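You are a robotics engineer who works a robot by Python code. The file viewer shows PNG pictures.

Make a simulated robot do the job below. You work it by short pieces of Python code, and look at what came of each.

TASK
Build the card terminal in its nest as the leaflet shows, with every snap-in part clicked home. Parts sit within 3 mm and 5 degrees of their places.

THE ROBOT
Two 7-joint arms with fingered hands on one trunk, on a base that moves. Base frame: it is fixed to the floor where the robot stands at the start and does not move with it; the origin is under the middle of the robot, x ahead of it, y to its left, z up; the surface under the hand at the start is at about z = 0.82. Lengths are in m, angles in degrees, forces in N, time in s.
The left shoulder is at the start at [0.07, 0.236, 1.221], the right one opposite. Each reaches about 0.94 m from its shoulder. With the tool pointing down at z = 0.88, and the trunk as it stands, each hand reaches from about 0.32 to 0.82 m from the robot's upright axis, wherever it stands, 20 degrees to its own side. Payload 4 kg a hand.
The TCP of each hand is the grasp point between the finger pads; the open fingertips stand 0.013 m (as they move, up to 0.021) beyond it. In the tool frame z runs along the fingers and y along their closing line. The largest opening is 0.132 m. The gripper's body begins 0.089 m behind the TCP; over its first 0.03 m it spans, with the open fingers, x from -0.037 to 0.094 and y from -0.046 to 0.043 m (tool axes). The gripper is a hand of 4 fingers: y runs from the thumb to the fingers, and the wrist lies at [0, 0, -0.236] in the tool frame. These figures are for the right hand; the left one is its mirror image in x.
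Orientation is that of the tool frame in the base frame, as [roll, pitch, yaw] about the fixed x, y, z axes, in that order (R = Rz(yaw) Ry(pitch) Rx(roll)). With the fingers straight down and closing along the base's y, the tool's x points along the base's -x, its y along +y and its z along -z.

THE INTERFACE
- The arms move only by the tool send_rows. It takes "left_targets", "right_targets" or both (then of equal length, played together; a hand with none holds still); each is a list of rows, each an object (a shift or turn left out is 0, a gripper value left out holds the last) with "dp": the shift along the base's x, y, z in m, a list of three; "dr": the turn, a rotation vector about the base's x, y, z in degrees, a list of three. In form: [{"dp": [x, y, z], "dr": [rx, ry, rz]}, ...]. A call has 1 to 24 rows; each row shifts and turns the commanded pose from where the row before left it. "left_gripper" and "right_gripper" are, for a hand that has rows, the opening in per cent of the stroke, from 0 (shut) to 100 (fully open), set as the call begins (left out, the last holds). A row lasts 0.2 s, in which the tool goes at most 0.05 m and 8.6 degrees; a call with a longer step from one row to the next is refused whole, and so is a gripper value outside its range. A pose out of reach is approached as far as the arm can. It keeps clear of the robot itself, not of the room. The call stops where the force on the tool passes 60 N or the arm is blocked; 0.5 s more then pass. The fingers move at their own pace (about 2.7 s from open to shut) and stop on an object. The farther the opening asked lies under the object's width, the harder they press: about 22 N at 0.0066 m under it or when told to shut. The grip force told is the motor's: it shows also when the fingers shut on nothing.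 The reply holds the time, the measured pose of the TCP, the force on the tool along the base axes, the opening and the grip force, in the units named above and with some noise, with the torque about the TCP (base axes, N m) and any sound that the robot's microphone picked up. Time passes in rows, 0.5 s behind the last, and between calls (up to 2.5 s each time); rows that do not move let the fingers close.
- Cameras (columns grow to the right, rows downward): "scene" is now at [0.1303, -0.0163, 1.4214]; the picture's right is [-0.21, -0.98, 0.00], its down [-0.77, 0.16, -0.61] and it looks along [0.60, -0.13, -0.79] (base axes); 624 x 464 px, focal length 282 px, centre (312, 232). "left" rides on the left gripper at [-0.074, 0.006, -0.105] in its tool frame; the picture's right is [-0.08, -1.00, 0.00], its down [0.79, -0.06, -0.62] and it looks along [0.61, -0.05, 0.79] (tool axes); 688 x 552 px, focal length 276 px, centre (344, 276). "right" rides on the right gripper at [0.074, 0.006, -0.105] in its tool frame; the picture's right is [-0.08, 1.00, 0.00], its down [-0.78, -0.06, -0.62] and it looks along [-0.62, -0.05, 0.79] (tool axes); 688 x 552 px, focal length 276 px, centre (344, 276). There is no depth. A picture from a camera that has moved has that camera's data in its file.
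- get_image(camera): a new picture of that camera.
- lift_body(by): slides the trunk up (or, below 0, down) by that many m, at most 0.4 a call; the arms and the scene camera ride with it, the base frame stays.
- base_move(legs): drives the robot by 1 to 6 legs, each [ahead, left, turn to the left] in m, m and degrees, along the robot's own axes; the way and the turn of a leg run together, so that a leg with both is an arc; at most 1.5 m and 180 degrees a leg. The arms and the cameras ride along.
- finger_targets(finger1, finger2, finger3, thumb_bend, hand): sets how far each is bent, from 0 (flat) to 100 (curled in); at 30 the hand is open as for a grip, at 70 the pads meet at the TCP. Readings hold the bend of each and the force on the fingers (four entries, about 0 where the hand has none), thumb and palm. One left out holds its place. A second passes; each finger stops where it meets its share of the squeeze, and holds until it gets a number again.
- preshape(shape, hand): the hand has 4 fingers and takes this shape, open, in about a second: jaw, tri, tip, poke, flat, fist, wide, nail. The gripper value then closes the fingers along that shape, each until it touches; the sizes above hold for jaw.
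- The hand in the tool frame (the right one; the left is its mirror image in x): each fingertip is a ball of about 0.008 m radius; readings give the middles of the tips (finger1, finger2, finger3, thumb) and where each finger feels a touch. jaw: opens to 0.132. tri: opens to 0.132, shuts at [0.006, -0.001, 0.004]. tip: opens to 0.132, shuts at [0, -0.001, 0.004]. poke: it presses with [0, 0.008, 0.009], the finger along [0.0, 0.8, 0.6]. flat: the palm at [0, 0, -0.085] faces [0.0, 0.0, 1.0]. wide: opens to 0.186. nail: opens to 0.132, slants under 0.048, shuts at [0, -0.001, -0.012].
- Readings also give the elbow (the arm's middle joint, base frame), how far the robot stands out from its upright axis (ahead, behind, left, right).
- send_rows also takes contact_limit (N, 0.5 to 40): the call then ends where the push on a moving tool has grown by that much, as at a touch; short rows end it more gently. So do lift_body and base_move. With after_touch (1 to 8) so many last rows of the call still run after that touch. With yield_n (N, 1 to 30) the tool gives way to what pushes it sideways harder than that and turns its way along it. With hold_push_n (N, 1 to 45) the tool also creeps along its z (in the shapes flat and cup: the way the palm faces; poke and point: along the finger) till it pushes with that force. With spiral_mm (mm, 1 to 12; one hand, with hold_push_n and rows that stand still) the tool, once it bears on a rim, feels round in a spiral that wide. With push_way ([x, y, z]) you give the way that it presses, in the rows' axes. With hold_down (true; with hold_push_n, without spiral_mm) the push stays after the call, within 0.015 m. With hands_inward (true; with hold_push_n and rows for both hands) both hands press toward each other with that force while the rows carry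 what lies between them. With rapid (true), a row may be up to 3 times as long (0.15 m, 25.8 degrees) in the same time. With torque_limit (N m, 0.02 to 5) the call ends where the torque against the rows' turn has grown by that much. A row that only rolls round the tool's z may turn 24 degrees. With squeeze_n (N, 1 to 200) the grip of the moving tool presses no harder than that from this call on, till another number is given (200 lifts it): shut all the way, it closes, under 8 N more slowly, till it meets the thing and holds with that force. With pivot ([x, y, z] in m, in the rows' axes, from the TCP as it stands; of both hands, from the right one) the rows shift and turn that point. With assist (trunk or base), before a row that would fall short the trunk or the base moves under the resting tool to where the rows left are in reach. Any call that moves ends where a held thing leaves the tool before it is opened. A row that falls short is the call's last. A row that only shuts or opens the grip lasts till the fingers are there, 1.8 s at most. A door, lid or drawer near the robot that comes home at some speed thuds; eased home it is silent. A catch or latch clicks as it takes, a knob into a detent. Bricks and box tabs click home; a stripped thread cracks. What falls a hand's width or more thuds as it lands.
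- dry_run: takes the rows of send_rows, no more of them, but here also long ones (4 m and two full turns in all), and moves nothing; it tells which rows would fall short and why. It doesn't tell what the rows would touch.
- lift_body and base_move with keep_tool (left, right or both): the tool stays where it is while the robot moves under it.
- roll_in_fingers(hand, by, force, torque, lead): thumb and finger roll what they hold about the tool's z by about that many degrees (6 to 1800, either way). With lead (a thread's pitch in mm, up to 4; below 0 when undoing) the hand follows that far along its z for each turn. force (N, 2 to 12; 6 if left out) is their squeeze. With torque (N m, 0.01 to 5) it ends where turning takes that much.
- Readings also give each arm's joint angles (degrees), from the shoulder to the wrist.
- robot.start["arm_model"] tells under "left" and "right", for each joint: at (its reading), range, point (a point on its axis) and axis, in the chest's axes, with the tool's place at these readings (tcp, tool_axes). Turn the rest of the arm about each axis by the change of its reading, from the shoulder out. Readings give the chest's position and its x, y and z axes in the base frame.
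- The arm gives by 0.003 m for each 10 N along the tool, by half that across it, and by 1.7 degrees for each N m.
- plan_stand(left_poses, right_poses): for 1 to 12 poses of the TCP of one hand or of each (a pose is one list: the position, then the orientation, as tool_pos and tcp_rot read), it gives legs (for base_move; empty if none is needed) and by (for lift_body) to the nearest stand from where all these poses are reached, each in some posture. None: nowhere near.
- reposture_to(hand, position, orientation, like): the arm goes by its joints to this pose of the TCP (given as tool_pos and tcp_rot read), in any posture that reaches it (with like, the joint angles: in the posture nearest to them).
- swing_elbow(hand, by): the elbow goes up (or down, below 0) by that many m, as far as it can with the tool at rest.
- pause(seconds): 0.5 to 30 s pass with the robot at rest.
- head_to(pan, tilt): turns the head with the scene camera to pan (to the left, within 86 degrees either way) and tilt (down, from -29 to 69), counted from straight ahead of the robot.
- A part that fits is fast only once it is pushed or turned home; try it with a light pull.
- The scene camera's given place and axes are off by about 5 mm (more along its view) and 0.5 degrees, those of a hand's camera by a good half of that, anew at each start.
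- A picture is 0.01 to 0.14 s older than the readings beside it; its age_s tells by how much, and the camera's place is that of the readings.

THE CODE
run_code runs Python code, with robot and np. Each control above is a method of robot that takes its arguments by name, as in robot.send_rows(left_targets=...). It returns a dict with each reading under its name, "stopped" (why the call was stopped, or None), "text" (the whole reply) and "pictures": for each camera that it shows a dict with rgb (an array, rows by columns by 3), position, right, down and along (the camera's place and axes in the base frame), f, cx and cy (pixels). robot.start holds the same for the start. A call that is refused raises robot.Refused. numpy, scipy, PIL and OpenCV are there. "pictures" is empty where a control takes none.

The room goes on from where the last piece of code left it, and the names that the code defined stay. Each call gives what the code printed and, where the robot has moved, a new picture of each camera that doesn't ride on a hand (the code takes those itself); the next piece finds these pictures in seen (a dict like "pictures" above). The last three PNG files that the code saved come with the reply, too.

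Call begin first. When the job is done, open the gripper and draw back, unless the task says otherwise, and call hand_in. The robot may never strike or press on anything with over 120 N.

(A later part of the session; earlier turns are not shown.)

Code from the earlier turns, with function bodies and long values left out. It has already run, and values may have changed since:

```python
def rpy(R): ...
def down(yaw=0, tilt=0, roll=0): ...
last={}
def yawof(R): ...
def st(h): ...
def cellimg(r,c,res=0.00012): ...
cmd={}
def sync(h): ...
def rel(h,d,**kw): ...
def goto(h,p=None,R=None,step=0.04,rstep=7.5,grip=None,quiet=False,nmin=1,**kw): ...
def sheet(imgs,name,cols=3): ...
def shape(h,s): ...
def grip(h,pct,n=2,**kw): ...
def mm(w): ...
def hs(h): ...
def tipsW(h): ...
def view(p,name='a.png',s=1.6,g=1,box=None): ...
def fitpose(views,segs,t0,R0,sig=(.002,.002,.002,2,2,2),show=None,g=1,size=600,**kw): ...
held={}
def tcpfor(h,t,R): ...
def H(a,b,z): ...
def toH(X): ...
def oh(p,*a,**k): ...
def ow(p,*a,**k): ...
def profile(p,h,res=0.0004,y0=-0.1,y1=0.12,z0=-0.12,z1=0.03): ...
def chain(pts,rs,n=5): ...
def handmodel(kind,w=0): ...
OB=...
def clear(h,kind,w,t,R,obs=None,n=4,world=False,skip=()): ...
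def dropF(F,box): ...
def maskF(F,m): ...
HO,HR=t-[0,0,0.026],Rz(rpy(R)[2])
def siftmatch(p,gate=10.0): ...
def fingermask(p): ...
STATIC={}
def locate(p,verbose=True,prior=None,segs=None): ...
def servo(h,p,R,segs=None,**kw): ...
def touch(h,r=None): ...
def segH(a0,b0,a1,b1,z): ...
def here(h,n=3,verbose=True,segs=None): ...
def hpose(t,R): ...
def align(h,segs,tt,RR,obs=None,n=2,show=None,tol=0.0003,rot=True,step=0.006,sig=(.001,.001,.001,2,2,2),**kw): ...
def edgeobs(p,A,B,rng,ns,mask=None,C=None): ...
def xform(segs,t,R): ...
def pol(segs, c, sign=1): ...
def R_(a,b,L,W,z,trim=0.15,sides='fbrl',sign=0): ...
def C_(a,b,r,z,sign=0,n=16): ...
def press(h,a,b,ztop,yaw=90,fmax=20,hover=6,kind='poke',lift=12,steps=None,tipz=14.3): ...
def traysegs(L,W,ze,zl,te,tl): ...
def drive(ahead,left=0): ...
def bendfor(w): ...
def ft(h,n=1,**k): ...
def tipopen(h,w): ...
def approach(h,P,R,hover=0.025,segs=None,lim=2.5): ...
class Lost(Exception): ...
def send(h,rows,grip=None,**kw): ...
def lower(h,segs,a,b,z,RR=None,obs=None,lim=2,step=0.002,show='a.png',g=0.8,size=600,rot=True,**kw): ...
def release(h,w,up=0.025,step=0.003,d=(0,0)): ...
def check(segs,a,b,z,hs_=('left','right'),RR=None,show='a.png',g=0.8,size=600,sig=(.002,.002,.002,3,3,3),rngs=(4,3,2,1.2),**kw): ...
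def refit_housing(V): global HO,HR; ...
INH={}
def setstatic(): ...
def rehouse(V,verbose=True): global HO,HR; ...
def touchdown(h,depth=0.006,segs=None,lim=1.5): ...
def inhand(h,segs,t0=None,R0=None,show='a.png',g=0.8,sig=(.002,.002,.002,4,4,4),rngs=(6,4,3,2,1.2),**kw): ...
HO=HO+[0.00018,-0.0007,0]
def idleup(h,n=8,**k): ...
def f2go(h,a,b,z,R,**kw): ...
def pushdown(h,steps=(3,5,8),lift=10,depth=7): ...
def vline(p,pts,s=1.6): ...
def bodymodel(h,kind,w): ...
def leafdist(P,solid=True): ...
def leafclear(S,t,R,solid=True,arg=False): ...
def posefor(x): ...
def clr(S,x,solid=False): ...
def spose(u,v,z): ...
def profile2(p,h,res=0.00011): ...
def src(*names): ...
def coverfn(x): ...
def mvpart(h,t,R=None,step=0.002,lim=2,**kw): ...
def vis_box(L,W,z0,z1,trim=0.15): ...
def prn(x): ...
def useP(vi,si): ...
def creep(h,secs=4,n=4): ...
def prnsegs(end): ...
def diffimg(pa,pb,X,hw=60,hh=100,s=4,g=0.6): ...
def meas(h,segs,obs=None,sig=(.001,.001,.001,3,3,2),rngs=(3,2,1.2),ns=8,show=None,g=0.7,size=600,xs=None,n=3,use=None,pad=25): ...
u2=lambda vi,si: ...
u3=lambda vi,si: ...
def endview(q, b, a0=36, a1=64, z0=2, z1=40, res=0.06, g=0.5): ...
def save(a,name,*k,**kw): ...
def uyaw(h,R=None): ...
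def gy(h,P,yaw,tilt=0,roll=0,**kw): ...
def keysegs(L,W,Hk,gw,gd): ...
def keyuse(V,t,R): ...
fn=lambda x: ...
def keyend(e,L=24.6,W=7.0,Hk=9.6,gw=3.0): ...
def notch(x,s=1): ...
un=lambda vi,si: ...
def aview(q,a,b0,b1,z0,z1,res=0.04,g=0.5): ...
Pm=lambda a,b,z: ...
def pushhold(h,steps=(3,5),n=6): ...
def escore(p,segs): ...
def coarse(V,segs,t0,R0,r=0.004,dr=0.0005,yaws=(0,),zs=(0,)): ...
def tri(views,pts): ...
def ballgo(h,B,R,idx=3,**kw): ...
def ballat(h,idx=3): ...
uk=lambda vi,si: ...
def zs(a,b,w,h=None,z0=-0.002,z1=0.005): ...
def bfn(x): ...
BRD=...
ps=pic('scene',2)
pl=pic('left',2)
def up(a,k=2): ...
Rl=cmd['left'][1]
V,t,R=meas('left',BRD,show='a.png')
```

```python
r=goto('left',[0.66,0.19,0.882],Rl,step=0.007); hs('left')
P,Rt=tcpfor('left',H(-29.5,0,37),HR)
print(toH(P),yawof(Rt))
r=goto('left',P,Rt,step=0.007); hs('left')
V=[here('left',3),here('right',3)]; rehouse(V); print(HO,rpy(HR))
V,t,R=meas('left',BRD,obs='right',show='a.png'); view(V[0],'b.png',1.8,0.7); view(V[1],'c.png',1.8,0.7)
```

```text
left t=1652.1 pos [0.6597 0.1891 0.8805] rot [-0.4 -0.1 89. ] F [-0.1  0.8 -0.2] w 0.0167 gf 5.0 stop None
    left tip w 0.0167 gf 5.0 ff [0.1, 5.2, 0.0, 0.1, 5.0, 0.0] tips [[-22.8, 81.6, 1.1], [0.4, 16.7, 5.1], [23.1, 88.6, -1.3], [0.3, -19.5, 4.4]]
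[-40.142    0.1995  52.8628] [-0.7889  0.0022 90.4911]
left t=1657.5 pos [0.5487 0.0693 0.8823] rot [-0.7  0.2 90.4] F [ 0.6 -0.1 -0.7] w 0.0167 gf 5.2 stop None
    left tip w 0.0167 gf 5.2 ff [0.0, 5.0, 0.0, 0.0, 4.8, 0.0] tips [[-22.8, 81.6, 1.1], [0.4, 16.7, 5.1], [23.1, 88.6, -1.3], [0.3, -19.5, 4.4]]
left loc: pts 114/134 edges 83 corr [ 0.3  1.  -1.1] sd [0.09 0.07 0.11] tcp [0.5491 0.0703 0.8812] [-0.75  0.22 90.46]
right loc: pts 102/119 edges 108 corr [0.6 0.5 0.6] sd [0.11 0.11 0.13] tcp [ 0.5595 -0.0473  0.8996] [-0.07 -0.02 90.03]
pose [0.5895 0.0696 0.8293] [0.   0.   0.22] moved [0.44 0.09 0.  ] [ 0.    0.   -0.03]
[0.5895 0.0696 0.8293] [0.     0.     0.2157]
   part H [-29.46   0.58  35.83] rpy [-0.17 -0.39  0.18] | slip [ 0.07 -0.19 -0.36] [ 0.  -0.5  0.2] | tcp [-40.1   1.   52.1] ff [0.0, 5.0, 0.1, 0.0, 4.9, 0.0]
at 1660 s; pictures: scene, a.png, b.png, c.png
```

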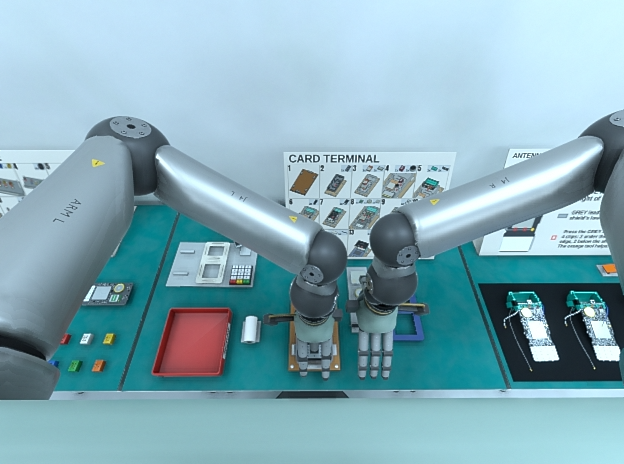

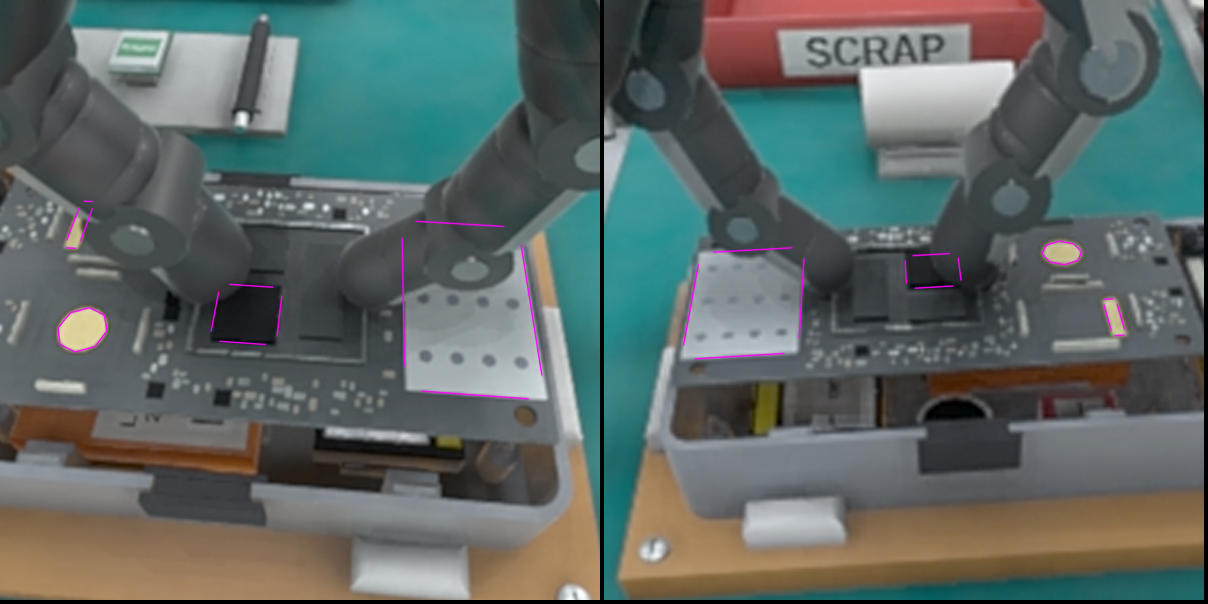

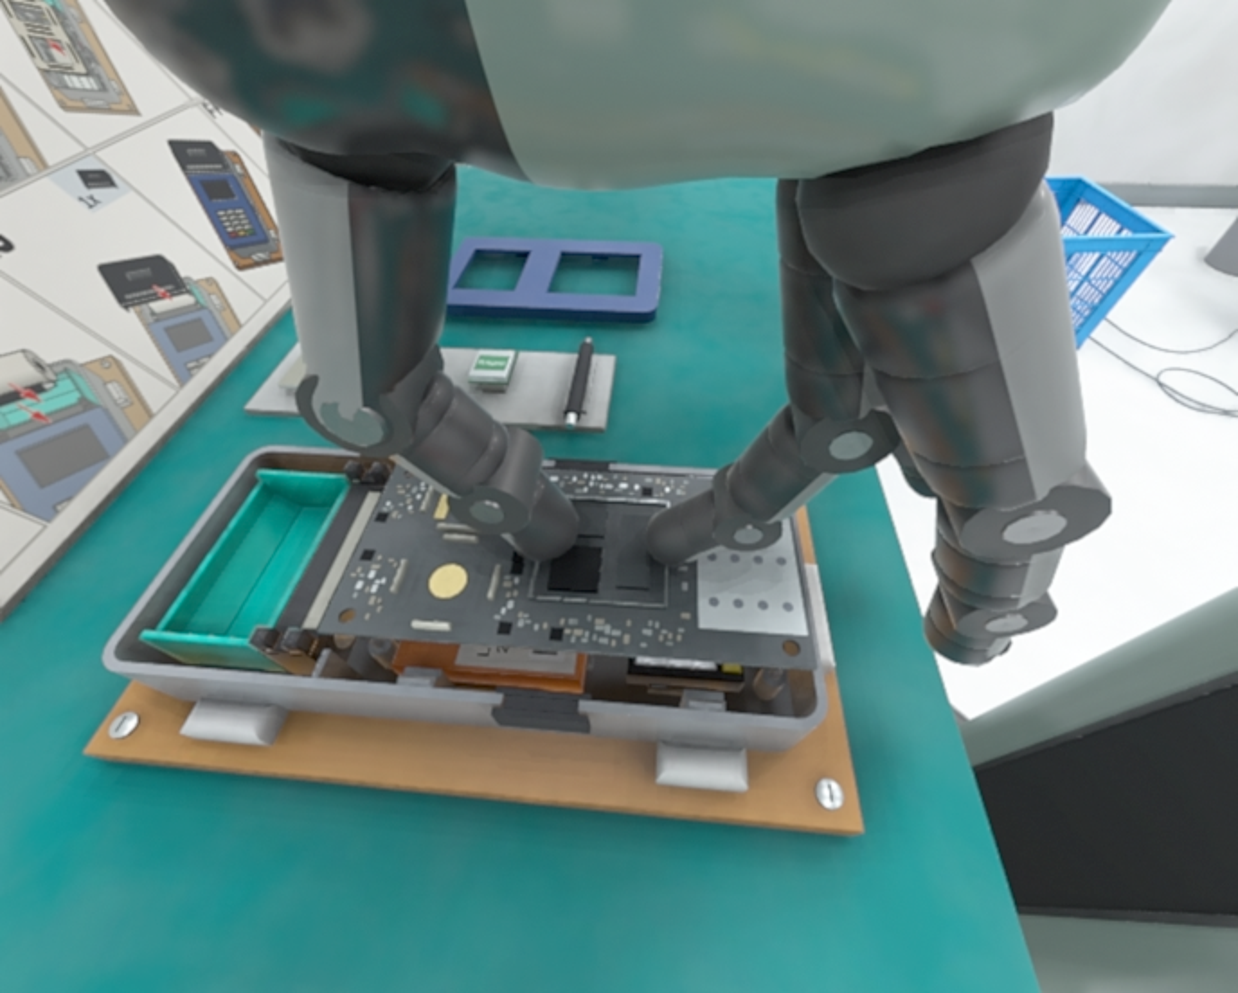

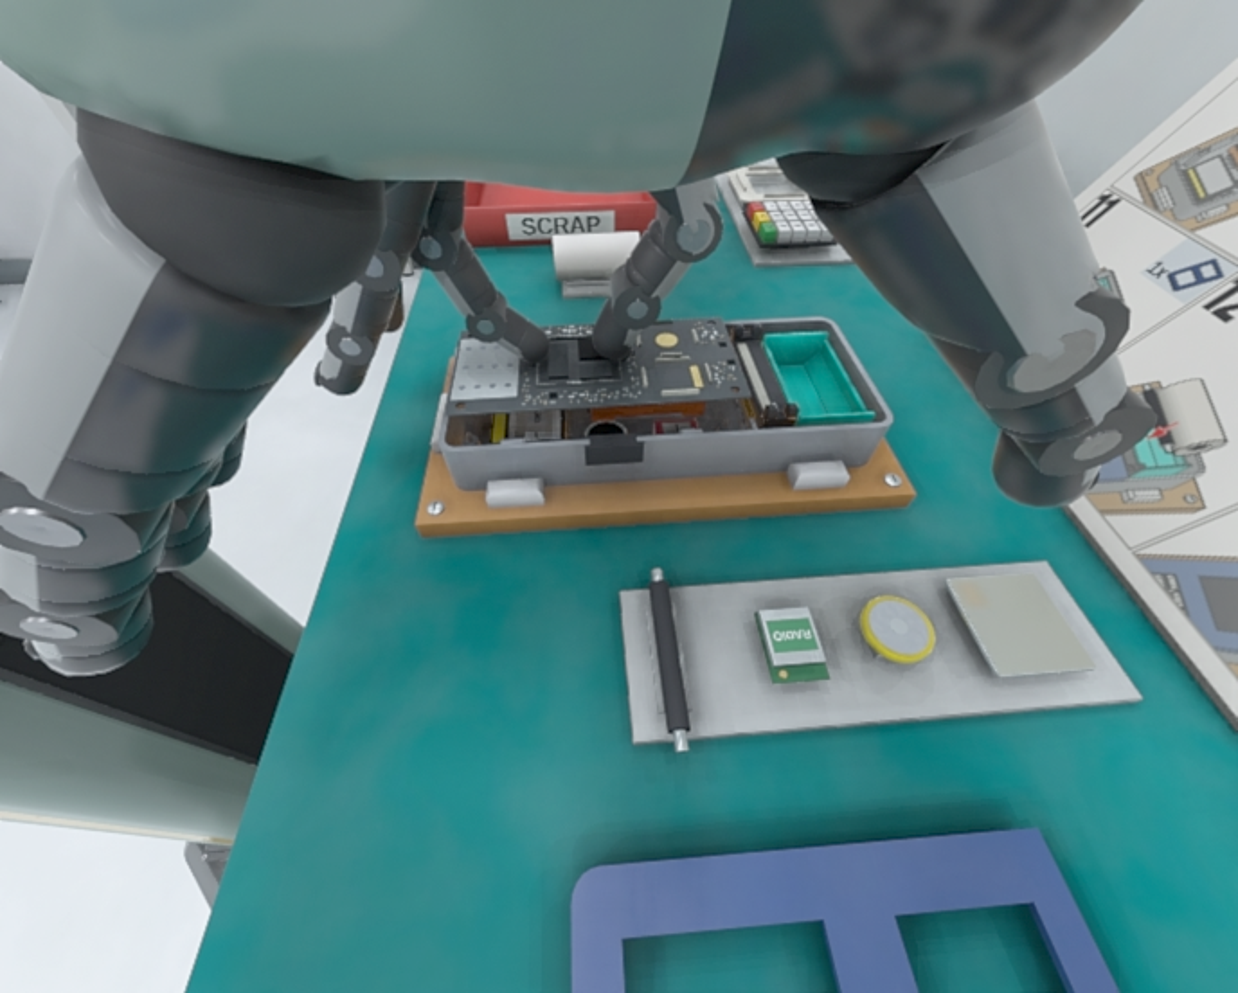

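```python
mvpart('left',H(-29.5,0,29),HR); V,t,R=meas('left',BRD,obs='right')
mvpart('left',H(-29.5,0,24),HR,step=0.0015); V,t,R=meas('left',BRD,obs='right')
pins=[(a,b) for a in (-87.3,28.3) for b in (24.8,-24.8)]
def pinview(V,z,name):
    ims=[]
    for a,b in [(-87.3,24.8),(28.3,24.8)]: ims.append(oh(V[0],a-10,a+10,b-10,b+10,z,res=0.05,g=0.6))
    for a,b in [(-87.3,-24.8),(28.3,-24.8)]: ims.append(oh(V[1],a-10,a+10,b-10,b+10,z,res=0.05,g=0.6))
    sheet(ims,name,4)
pinview(V,toH(t)[2],'a.png'); view(V[0],'b.png',1.8,0.7)
```

```text
part H [-29.51  -0.69  29.12] rpy [-0.07  0.2  -0.15] | slip [ 0.03 -0.   -0.  ] [-0.  0.  0.] | tcp [-40.1  -0.2  45.5] ff [0.0, 5.0, 0.0, 0.0, 5.0, 0.0]
   part H [-29.26   0.92  23.78] rpy [ 0.01 -0.27 -0.15] | slip [-0.02  0.04  0.07] [ 0.1 -0.   0. ] | tcp [-39.9   1.4  40. ] ff [0.1, 5.0, 0.0, 0.1, 4.9, 0.0]
at 1664 s; pictures: scene, a.png, b.png
```

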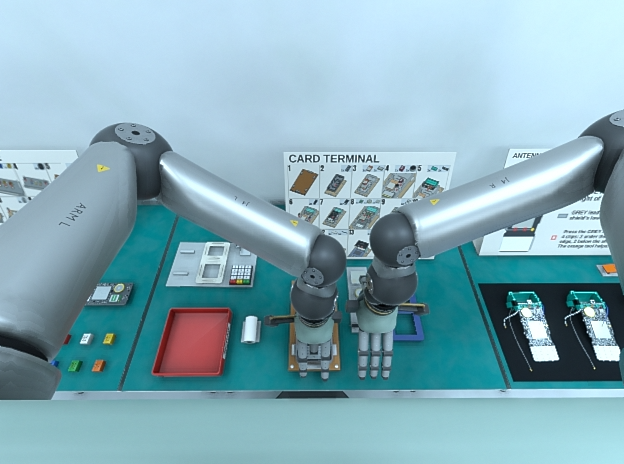

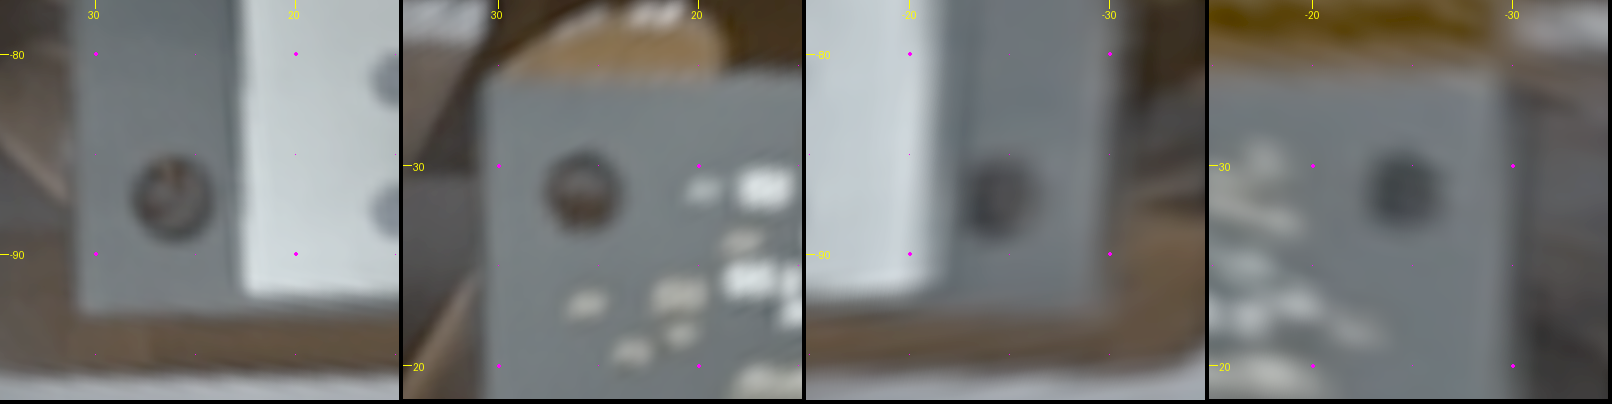

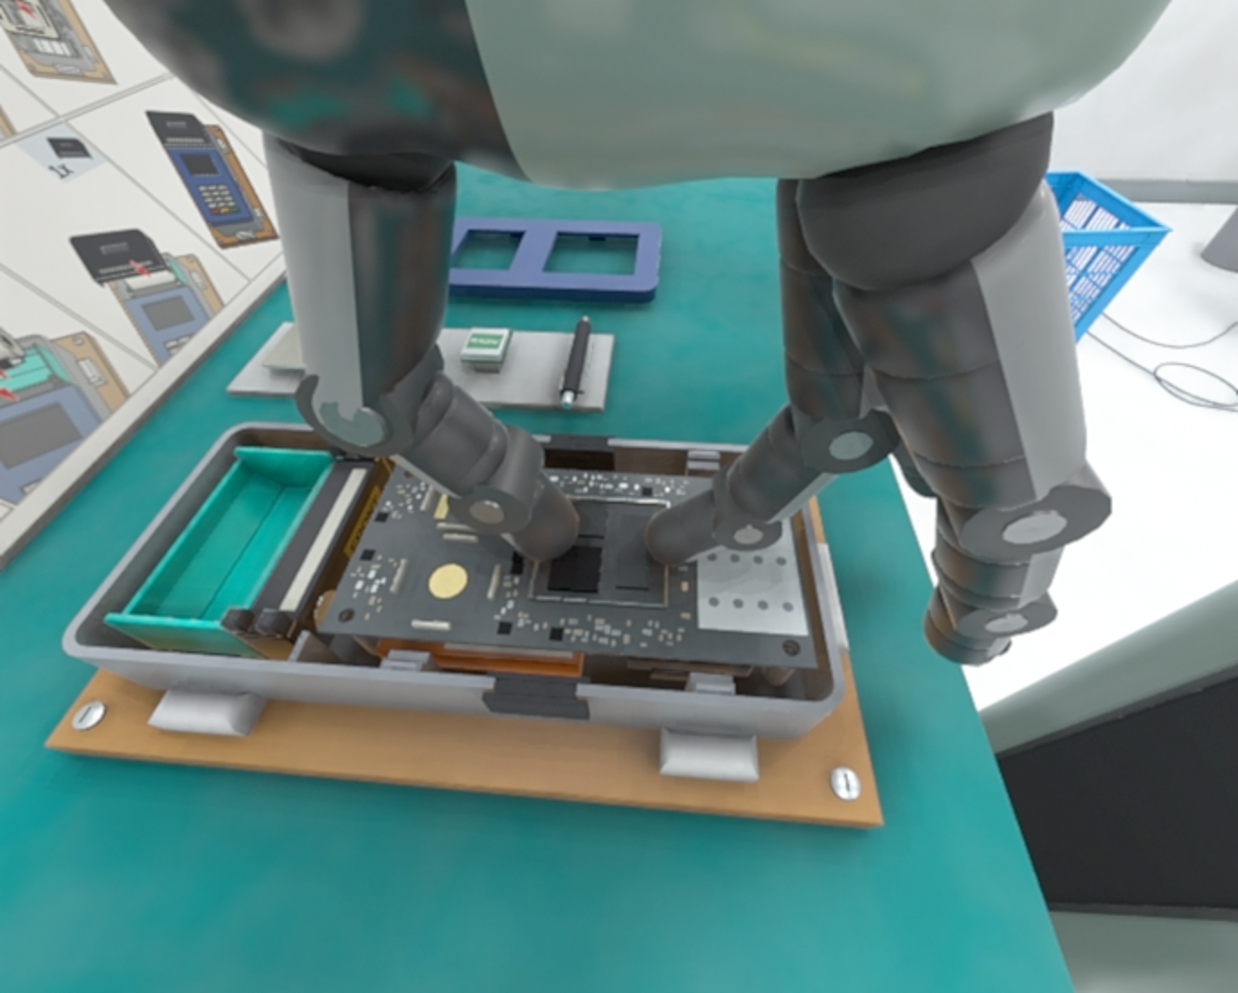

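```python
mvpart('left',H(-29.4,0.3,22.6),HR,step=0.001); V,t,R=meas('left',BRD,obs='right')
e=toH(t)
if abs(e[1])>0.5 or abs(e[0]+29.5)>0.5:
    mvpart('left',H(-29.5,0.3*e[1],22.4),HR,step=0.001); V,t,R=meas('left',BRD,obs='right')
e=toH(t)
if abs(e[1])<0.6 and abs(e[0]+29.5)<0.6:
    r=rel('left',[0,0,(19.5-e[2])/1000],step=0.0007,contact_limit=2); touch('left',r); V,t,R=meas('left',BRD,obs='right')
pinview(V,toH(t)[2],'a.png')
```

```text
part H [-29.93   0.3   22.53] rpy [0.12 0.19 0.12] | slip [-0.01 -0.01 -0.03] [ 0.   0.1 -0. ] | tcp [-40.5   0.7  38.8] ff [0.0, 5.0, 0.0, 0.0, 4.8, 0.1]
left t=1667.0 pos [0.5483 0.069  0.8658] rot [-0.1  0.  90.4] F [-0.3  0.  -0.2] w 0.0167 gf 5.3 stop None
    ['left_touch: [-, [0.0, 0.0165, 0.0143], -, [-0.0003, -0.0208, 0.0148]]']
   part H [-29.98  -0.02  19.49] rpy [0.12 0.18 0.15] | slip [-0.01  0.01  0.02] [-0. -0.  0.] | tcp [-40.5   0.4  35.8] ff [0.0, 4.9, 0.0, 0.0, 4.9, 0.0]
at 1668 s; pictures: scene, a.png
```

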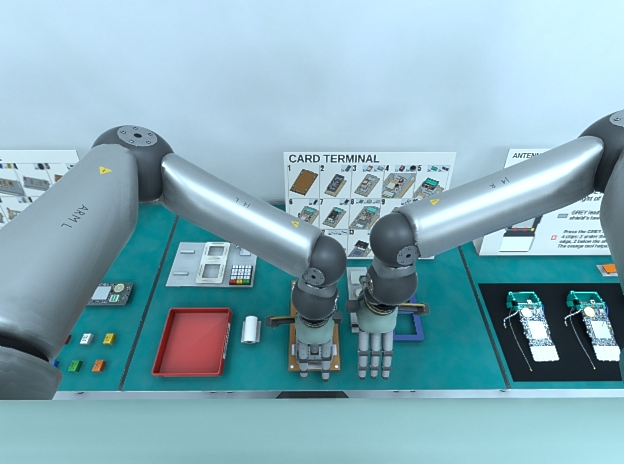

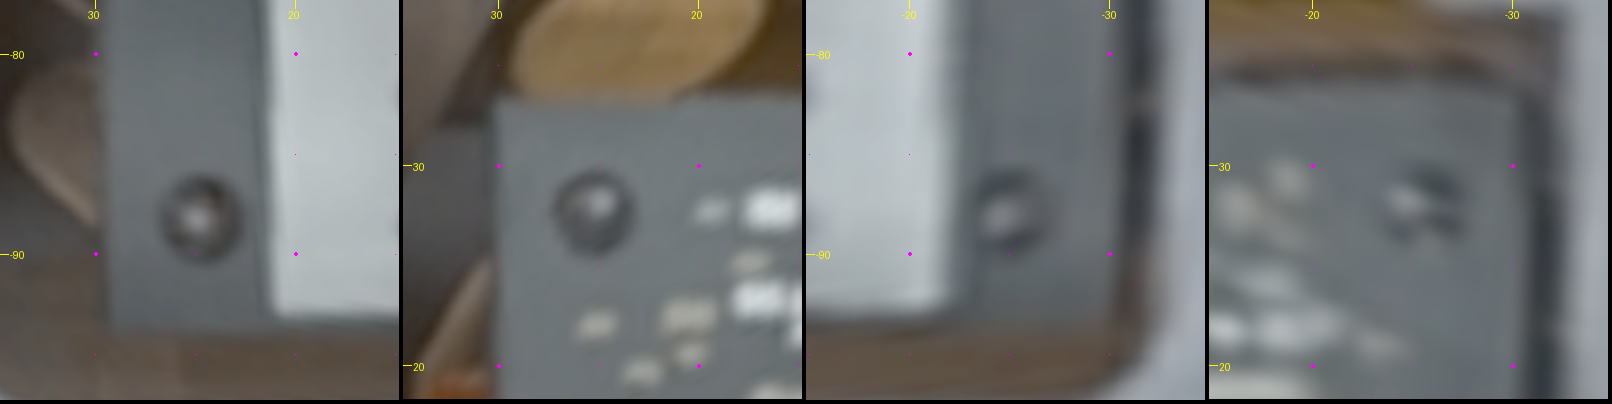

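```python
r=rel('left',[0.0002,0,-0.005],step=0.0007,contact_limit=1.5); touch('left',r); V,t,R=meas('left',BRD,obs='right')
if 'heard' not in r['text']:
    ok=pushhold('left',(3,5,8)); print(ok)
V,t,R=meas('left',BRD,obs='right'); pinview(V,toH(t)[2],'a.png'); print(last['text'][-400:])
```

```text
>> stopped in row 7 (left hand): the force on the tool changed by as much as was asked; the commanded pose now lies on the row's line, as far along as the tool got
left t=1669.8 pos [0.5488 0.0708 0.8626] rot [-0.2  0.  90.2] F [ 0.9 -0.6 -0.2] w 0.0167 gf 4.7 stop stopped in row 7 (left hand): the force on the tool changed by as much as was asked; the commanded pose now lies on the row's line, as far along as the tool got
    ['left_touch: [-, [-0.0002, 0.0167, 0.0137], -, [0.0002, -0.021, 0.0155]]']
   part H [-29.85   0.25  16.57] rpy [ 0.01 -0.19  0.05] | slip [-0.04 -0.11 -0.09] [-0.1 -0.3 -0. ] | tcp [-40.3   0.7  32.9] ff [0.0, 5.2, 0.0, 0.0, 5.3, 0.0]
F 3 tcp [-40.7   1.2  33.2]
    ['left_mean force: [-0.09, 0.17, 2.14]', 'left_touch: [-, [0.0001, 0.0163, 0.0132], -, [0.0, -0.0213, 0.0143]]']
F 5 tcp [-40.7   1.   33. ]
    ['left_mean force: [0.18, 0.38, 4.76]', 'left_touch: [-, [-0.0003, 0.0168, 0.0142], -, [-0.0005, -0.0213, 0.0145]]']
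F 8 tcp [-40.7   1.   32.9]
    ['left_mean force: [-0.07, -0.39, 6.33]', 'left_touch: [-, [0.0, 0.0158, 0.0136], -, [0.0004, -0.02, 0.0136]]']
False
   part H [-29.84   0.09  16.49] rpy [-0.11 -0.23  0.05] | slip [0.03 0.01 0.36] [-0. -0.  0.] | tcp [-40.4   0.6  32.5] ff [0.0, 8.8, 0.1, 0.0, 8.9, 0.1]
]]
right_joint angles: [88.7, 27.5, -117.8, 131.6, -68.7, -19.6, 10.6]
right_elbow: [0.5569, -0.4252, 1.3172]
trunk travel left (down, up): [-0.819, 0.121]
robot x, y, heading: [0.2505, 0.0203, -11.8]
stands out: [0.49, 0.288, 0.314, 0.448]
chest position: [0.2561, 0.0201, 1.3395]
chest axes: [[0.9779, -0.2093, -0.0029], [0.2093, 0.9779, 0.0006], [0.0027, -0.0012, 1.0]]
head pan, tilt: [0.0, 55.0]
at 1676 s; pictures: scene, a.png
```

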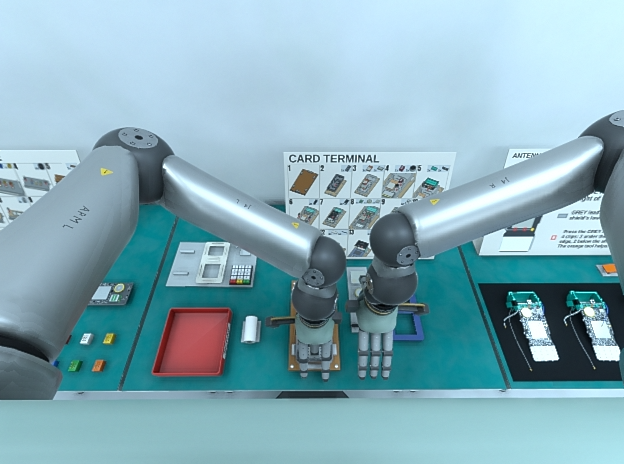

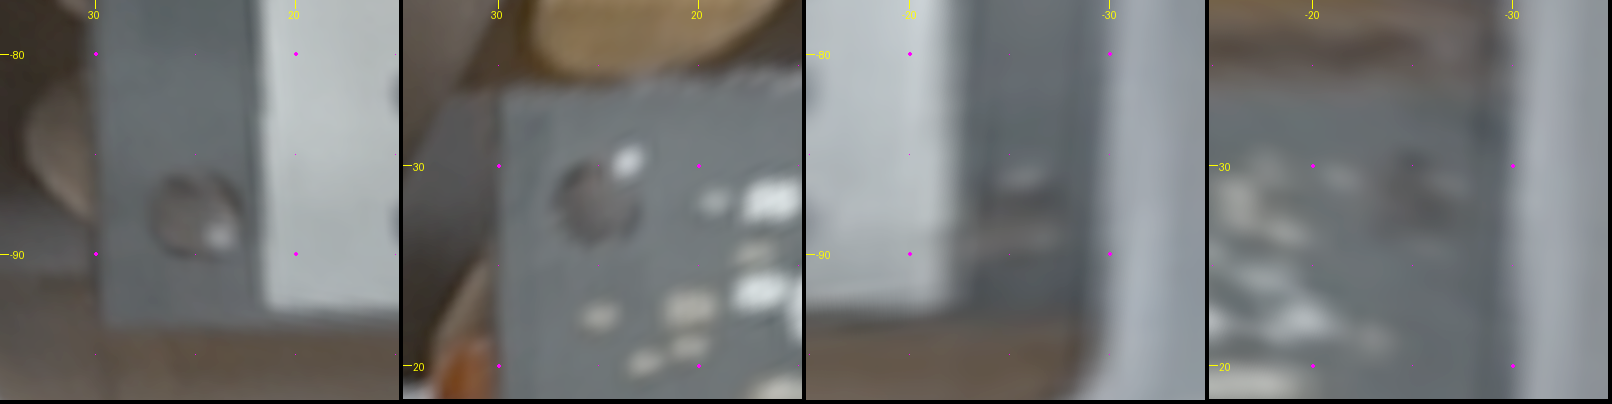

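```python
ok=pushhold('left',(12,),n=8); print(ok); hs('left')
V,t,R=meas('left',BRD,obs='right')
r=send('left',[{'dp':[0,0,0]}]*6,hold_push_n=1,push_way=[0,0,-1]); sync('left'); touch('left',r); hs('left'); st('left')
```

```text
F 12 tcp [-40.2  -0.5  32.5]
    ['left_mean force: [-0.32, 0.19, 11.48]', 'left_touch: [-, [-0.0003, 0.0164, 0.0132], -, [-0.0003, -0.02, 0.0139]]']
False
    left tip w 0.018 gf 5.2 ff [0.0, 10.6, 0.0, 0.0, 11.8, 0.0] tips [[-22.8, 81.6, 1.1], [-0.2, 16.6, 5.0], [23.1, 88.6, -1.3], [0.3, -19.5, 4.4]]
   part H [-29.83   0.02  16.48] rpy [-0.18 -0.24 -0.01] | slip [-0.15  0.04  0.33] [-0.1  0.1 -0. ] | tcp [-40.2   0.5  32.1] ff [0.1, 10.7, 0.1, 0.0, 12.1, 0.1]
    ['left_mean force: [-0.25, -0.09, 2.78]', 'left_touch: [-, [-0.0003, 0.0163, 0.0143], -, [-0.0003, -0.0206, 0.014]]']
    left tip w 0.0175 gf 4.9 ff [0.0, 5.2, 0.1, 0.0, 5.2, 0.0] tips [[-22.8, 81.6, 1.1], [-0.2, 16.6, 5.0], [23.1, 88.6, -1.3], [0.3, -19.5, 4.4]]
left t=1680.6 pos [0.5494 0.0692 0.8622] rot [-0.2  0.  90.2] F [ 0.3 -0.8  1.5] w 0.0175 gf 4.9 stop None
at 1681 s; pictures: scene
```

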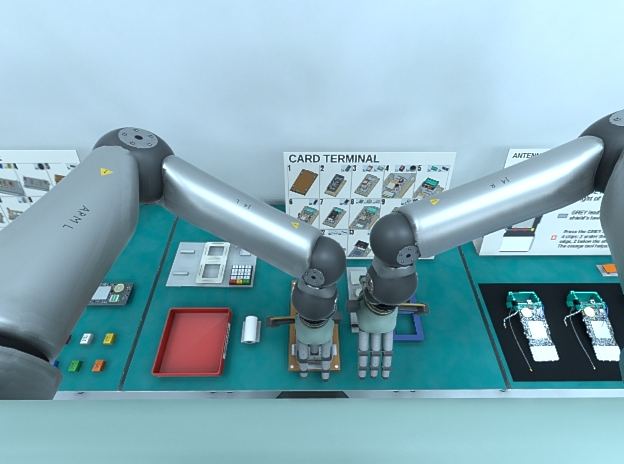

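```python
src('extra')
grip('left',mm(26),2,squeeze_n=5); hs('left')
rel('left',[0,0,0.012],step=0.002,quiet=True); hs('left')
rel('left',[0,0,0.03],step=0.01,quiet=True)
held['left']=None if False else held['left']
V=[here('left',3),here('right',3)]
t,R=fitpose(V,BRD,H(-29.8,0,16.5),HR,sig=(.001,.001,.001,1,1,1)); print(toH(t),rpy(HR.T@R))
view(V[0],'a.png',1.8,0.7)
```

```text
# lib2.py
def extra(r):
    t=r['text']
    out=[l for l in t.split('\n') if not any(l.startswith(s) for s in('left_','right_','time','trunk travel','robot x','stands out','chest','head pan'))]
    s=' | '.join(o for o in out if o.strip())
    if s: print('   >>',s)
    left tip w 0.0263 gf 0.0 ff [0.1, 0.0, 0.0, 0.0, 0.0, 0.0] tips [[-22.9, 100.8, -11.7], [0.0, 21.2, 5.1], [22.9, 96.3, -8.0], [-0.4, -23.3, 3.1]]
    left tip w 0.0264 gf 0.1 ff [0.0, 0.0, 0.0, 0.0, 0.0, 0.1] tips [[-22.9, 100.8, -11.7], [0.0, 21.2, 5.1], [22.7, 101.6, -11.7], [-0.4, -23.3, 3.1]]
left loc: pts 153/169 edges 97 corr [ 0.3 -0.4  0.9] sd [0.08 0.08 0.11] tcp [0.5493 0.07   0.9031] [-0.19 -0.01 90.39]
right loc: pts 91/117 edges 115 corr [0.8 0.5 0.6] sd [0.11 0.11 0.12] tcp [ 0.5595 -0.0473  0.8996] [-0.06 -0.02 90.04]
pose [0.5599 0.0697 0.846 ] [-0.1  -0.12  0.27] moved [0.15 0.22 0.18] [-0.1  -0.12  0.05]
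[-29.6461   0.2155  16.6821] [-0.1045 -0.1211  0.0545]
at 1686 s; pictures: scene, a.png
```

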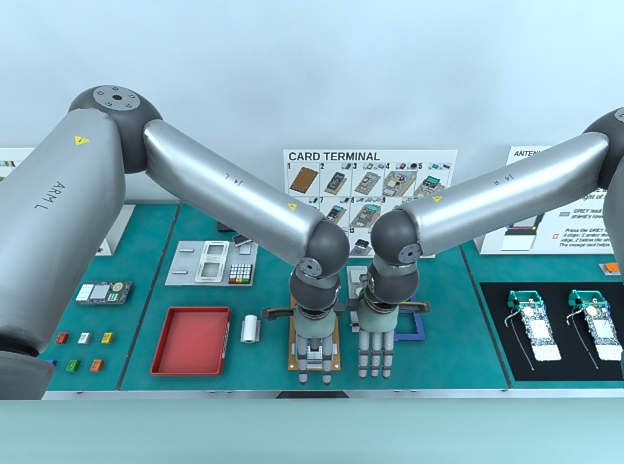

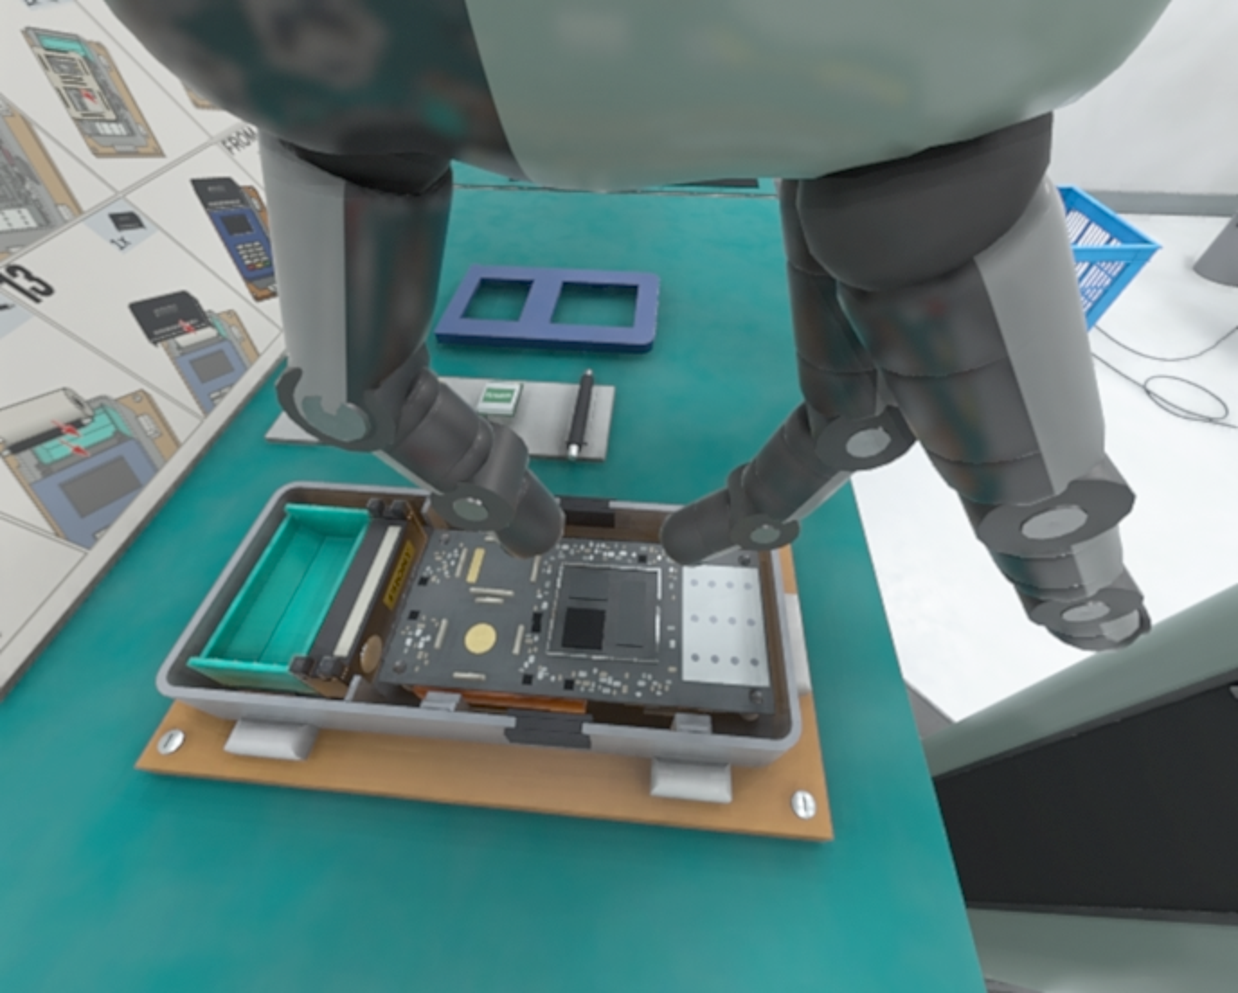

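```python
BT_,BR_=t.copy(),R.copy()
INH['board']=xform(BRD,t,R); setstatic()
shape('left','jaw'); shape('left','poke'); hs('left')
press('left',-30,0,17.8,steps=(10,16,22),lift=25)
V=[here('left',3),here('right',3)]
t,R=fitpose(V,BRD,H(-29.8,0,16.5),HR,sig=(.001,.001,.001,1,1,1)); print(toH(t),rpy(HR.T@R))
```

```text
left poke w 0.0002 gf 0.0 ff [0.0, 0.1, 0.1, 0.1, 0.1, 0.0] tips [[-21.9, 9.5, -32.0], [1.0, 10.3, -29.6], [24.0, 9.8, -30.3], [-0.3, 4.7, 2.4]]
   >> stopped in row 6 (left hand): the force on the tool changed by as much as was asked; the commanded pose now lies on the row's line, as far along as the tool got
touch at [-30.3   0.   34.2] tip z 19.9
    ['left_touch: [-, -, -, [0.0011, 0.003, 0.0149]]']
F 10 tcp [-30.1  -1.2  33.8] force [ 0.6  0.4 11.7] ff [0.0, 0.0, 0.0, 0.1, 11.4, 0.0] thumb [0.0001, 0.0018, 0.0041]
    ['left_mean force: [1.61, 0.12, 9.54]', 'left_touch: [-, -, -, [0.0, 0.0041, 0.0136]]']
F 16 tcp [-30.2  -1.4  33.4] force [-0.1  1.5 17.7] ff [0.0, 0.1, 0.0, 0.0, 16.3, 0.1] thumb [0.0001, 0.0018, 0.0041]
    ['left_mean force: [0.12, 1.03, 14.87]', 'left_touch: [-, -, -, [0.0013, 0.0031, 0.014]]']
F 22 tcp [-30.4  -1.5  33.4] force [ 1.1  1.6 22.6] ff [0.0, 0.0, 0.0, 0.0, 22.1, 0.0] thumb [0.0001, 0.0018, 0.0041]
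    ['left_mean force: [0.67, 1.66, 21.21]', 'left_touch: [-, -, -, [0.0001, 0.0039, 0.0139]]']
!! off by [-0.001   0.0014 -0.0081]
clicked False
left loc: pts 108/125 edges 53 corr [ 1.1  0.1 -0.1] sd [0.08 0.07 0.11] tcp [0.5591 0.0696 0.8793] [-0.02 -0.1  90.06]
right loc: pts 90/114 edges 104 corr [0.7 0.7 0.7] sd [0.11 0.11 0.12] tcp [ 0.5595 -0.0472  0.8999] [-0.03 -0.03 90.02]
pose [0.56   0.0693 0.846 ] [ 0.04 -0.12  0.03] moved [ 0.23 -0.21  0.21] [ 0.05 -0.12 -0.19]
[-29.5684  -0.2075  16.7051] [ 0.0448 -0.1185 -0.1858]
at 1702 s; pictures: scene
```

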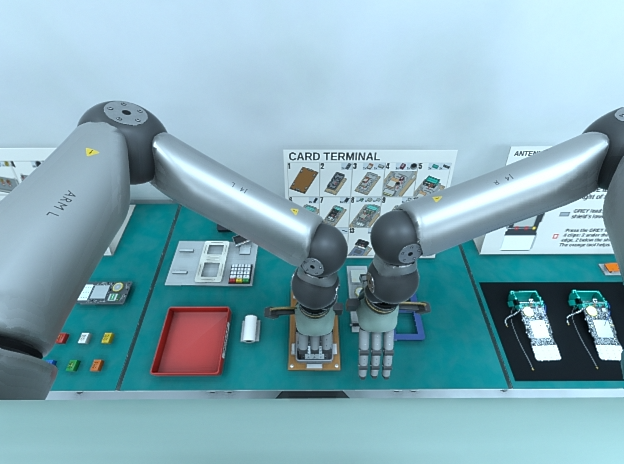

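```python
print(list(INH),list(STATIC))
BT_,BR_=t.copy(),R.copy()
goto('left',H(-30,0,75),HR@down(90),step=0.01,quiet=True)
import inspect
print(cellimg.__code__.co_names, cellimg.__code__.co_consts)
sheet([cellimg(1,2,0.00008),cellimg(1,3,0.00008)],'a.png')
```

```text
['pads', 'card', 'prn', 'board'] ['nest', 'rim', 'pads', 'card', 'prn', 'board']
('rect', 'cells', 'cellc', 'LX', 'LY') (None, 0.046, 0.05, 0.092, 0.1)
at 1703 s; pictures: scene, a.png
```

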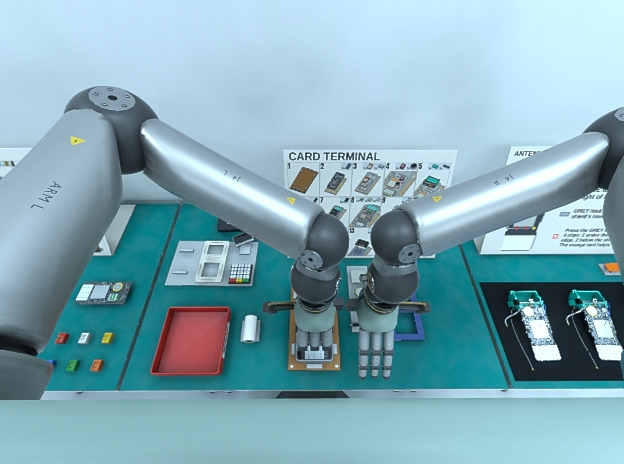

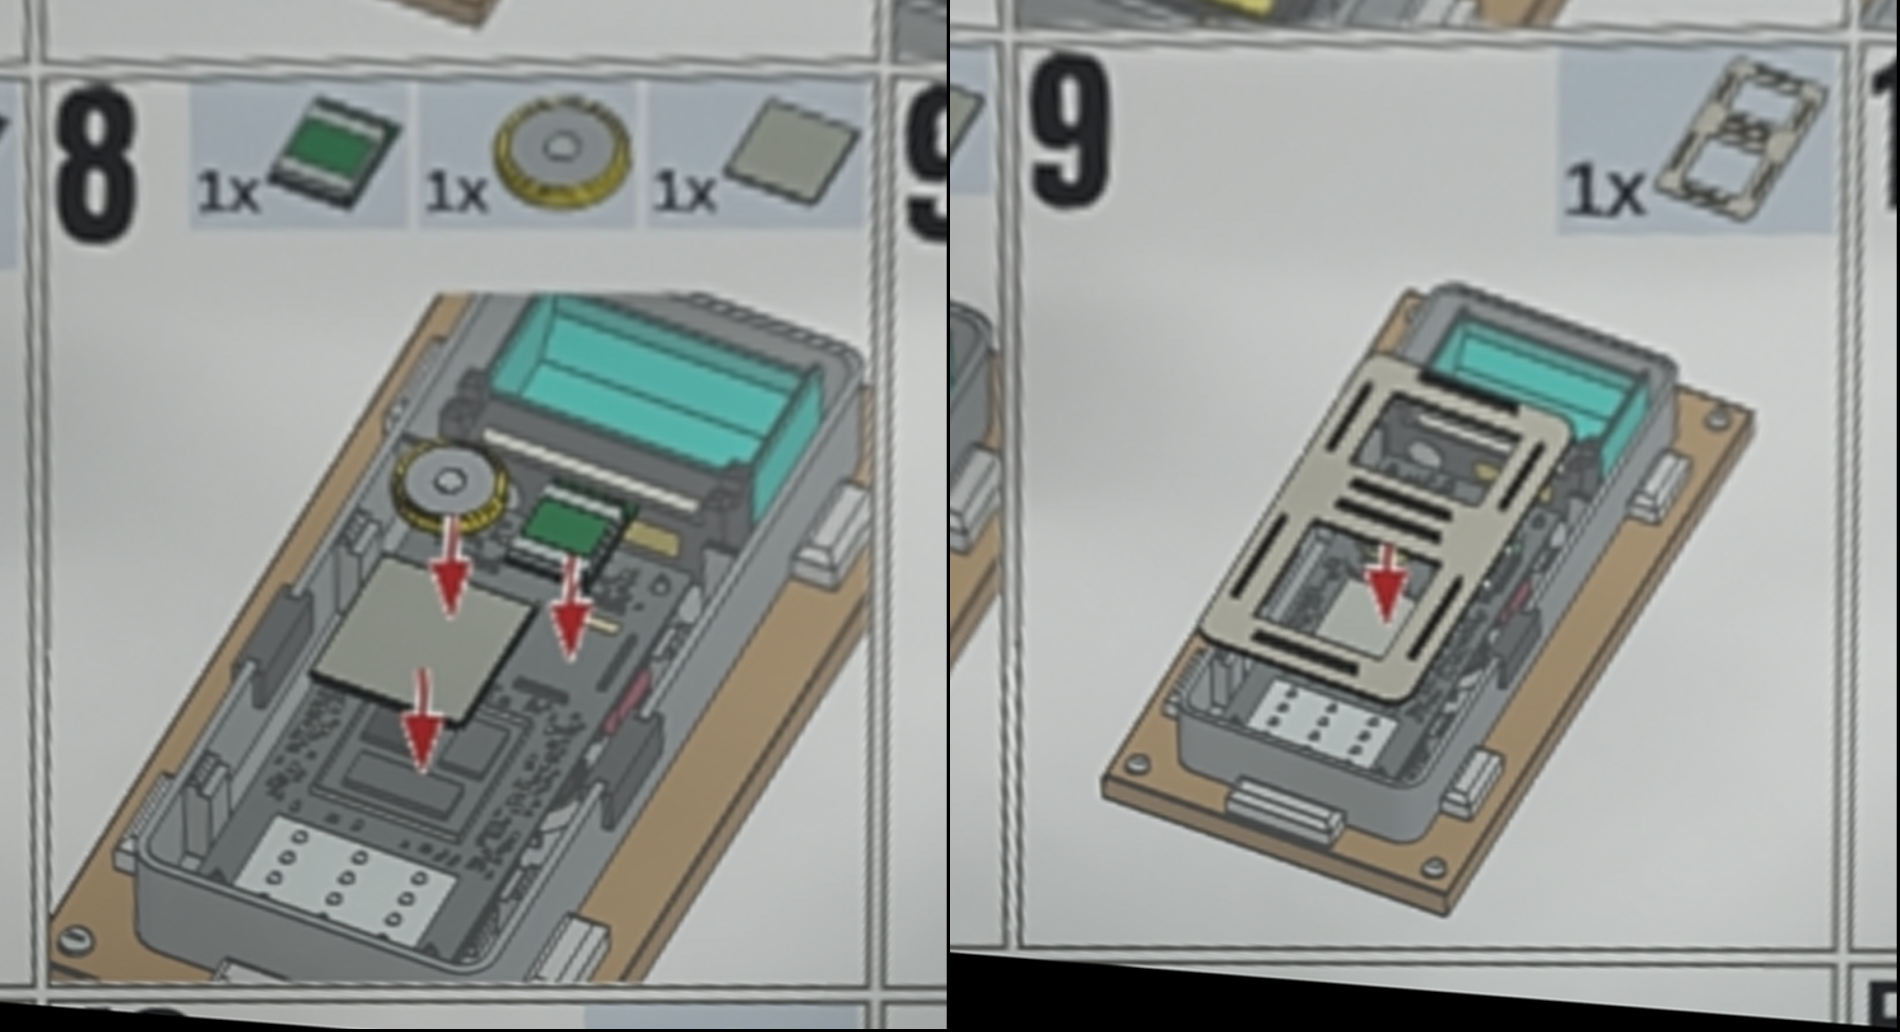

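```python
del INH['card'],STATIC['card'],INH['board'],STATIC['board']
if 'pads' in INH: print([ (toH(s[0]).round(1),toH(s[1]).round(1)) for s in STATIC['pads']][:4])
OB['board']=(-93,34,-30,30,15,18.8)
goto('left',[0.58,0.17,0.93],down(90),quiet=True)
shape('right','jaw')
S=bodymodel('right','jaw',132)
poses=[([0.64,-0.05,0.885],90),([0.66,-0.06,0.89],45),([0.68,-0.05,0.885],0),([0.64,-0.05,0.885],0),([0.66,-0.04,0.89],-40)]
for P,y in poses: print(leafclear(S,P,down(y)), clear('right','jaw',132,P,down(y),n=1))
VS=[]
for P,y in poses:
    gy('right',P,y,quiet=True); VS.append(here('right',4))
sheet([ow(p,560,740,-85,-15,832,res=0.2,g=1) for p in VS],'a.png',5)
```

```text
[(array([51.9, -4.3,  3. ]), array([51.9,  4.3,  3. ])), (array([54.7, -4.3,  3. ]), array([54.7,  4.3,  3. ])), (array([52.3, -6.1,  3. ]), array([54.3, -6.1,  3. ])), (array([52.3,  6.1,  3. ]), array([54.3,  6.1,  3. ]))]
62.13776228888639 [(50.2, 'f3', 'keyR')]
66.67458172624194 [(28.0, 'f3', 'wallR2')]
75.31979919442472 [(17.5, 'f1', 'wallR2')]
109.4375716274382 [(13.9, 'fnail', 'forkR')]
59.39076226303341 [(22.1, 'f1', 'wallF')]
right loc: pts 117/149 edges 81 corr [ 1.1 -1.  -0.1] sd [0.1  0.09 0.11] tcp [ 0.6406 -0.0487  0.8852] [ 0.01 -0.02 90.  ]
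right loc: pts 238/290 edges 32 corr [ 0.7  1.  -0.4] sd [0.08 0.08 0.1 ] tcp [ 0.6605 -0.0599  0.8897] [ 0.27  0.01 45.35]
right loc: pts 237/331 edges 28 corr [ 1.  -0.7 -0.5] sd [0.06 0.06 0.1 ] tcp [ 0.6793 -0.0501  0.8841] [-0.16 -0.11 -0.25]
right loc: pts 165/237 edges 20 corr [ 0.7 -0.3 -0.1] sd [0.11 0.09 0.15] tcp [ 0.6393 -0.0506  0.8851] [-0.2  -0.12 -0.26]
right loc: pts 152/217 edges 18 corr [ 0.3  0.3 -0.4] sd [0.07 0.07 0.11] tcp [ 0.6604 -0.04    0.89  ] [ -0.26   0.32 -39.93]
at 1715 s; pictures: scene, a.png
```

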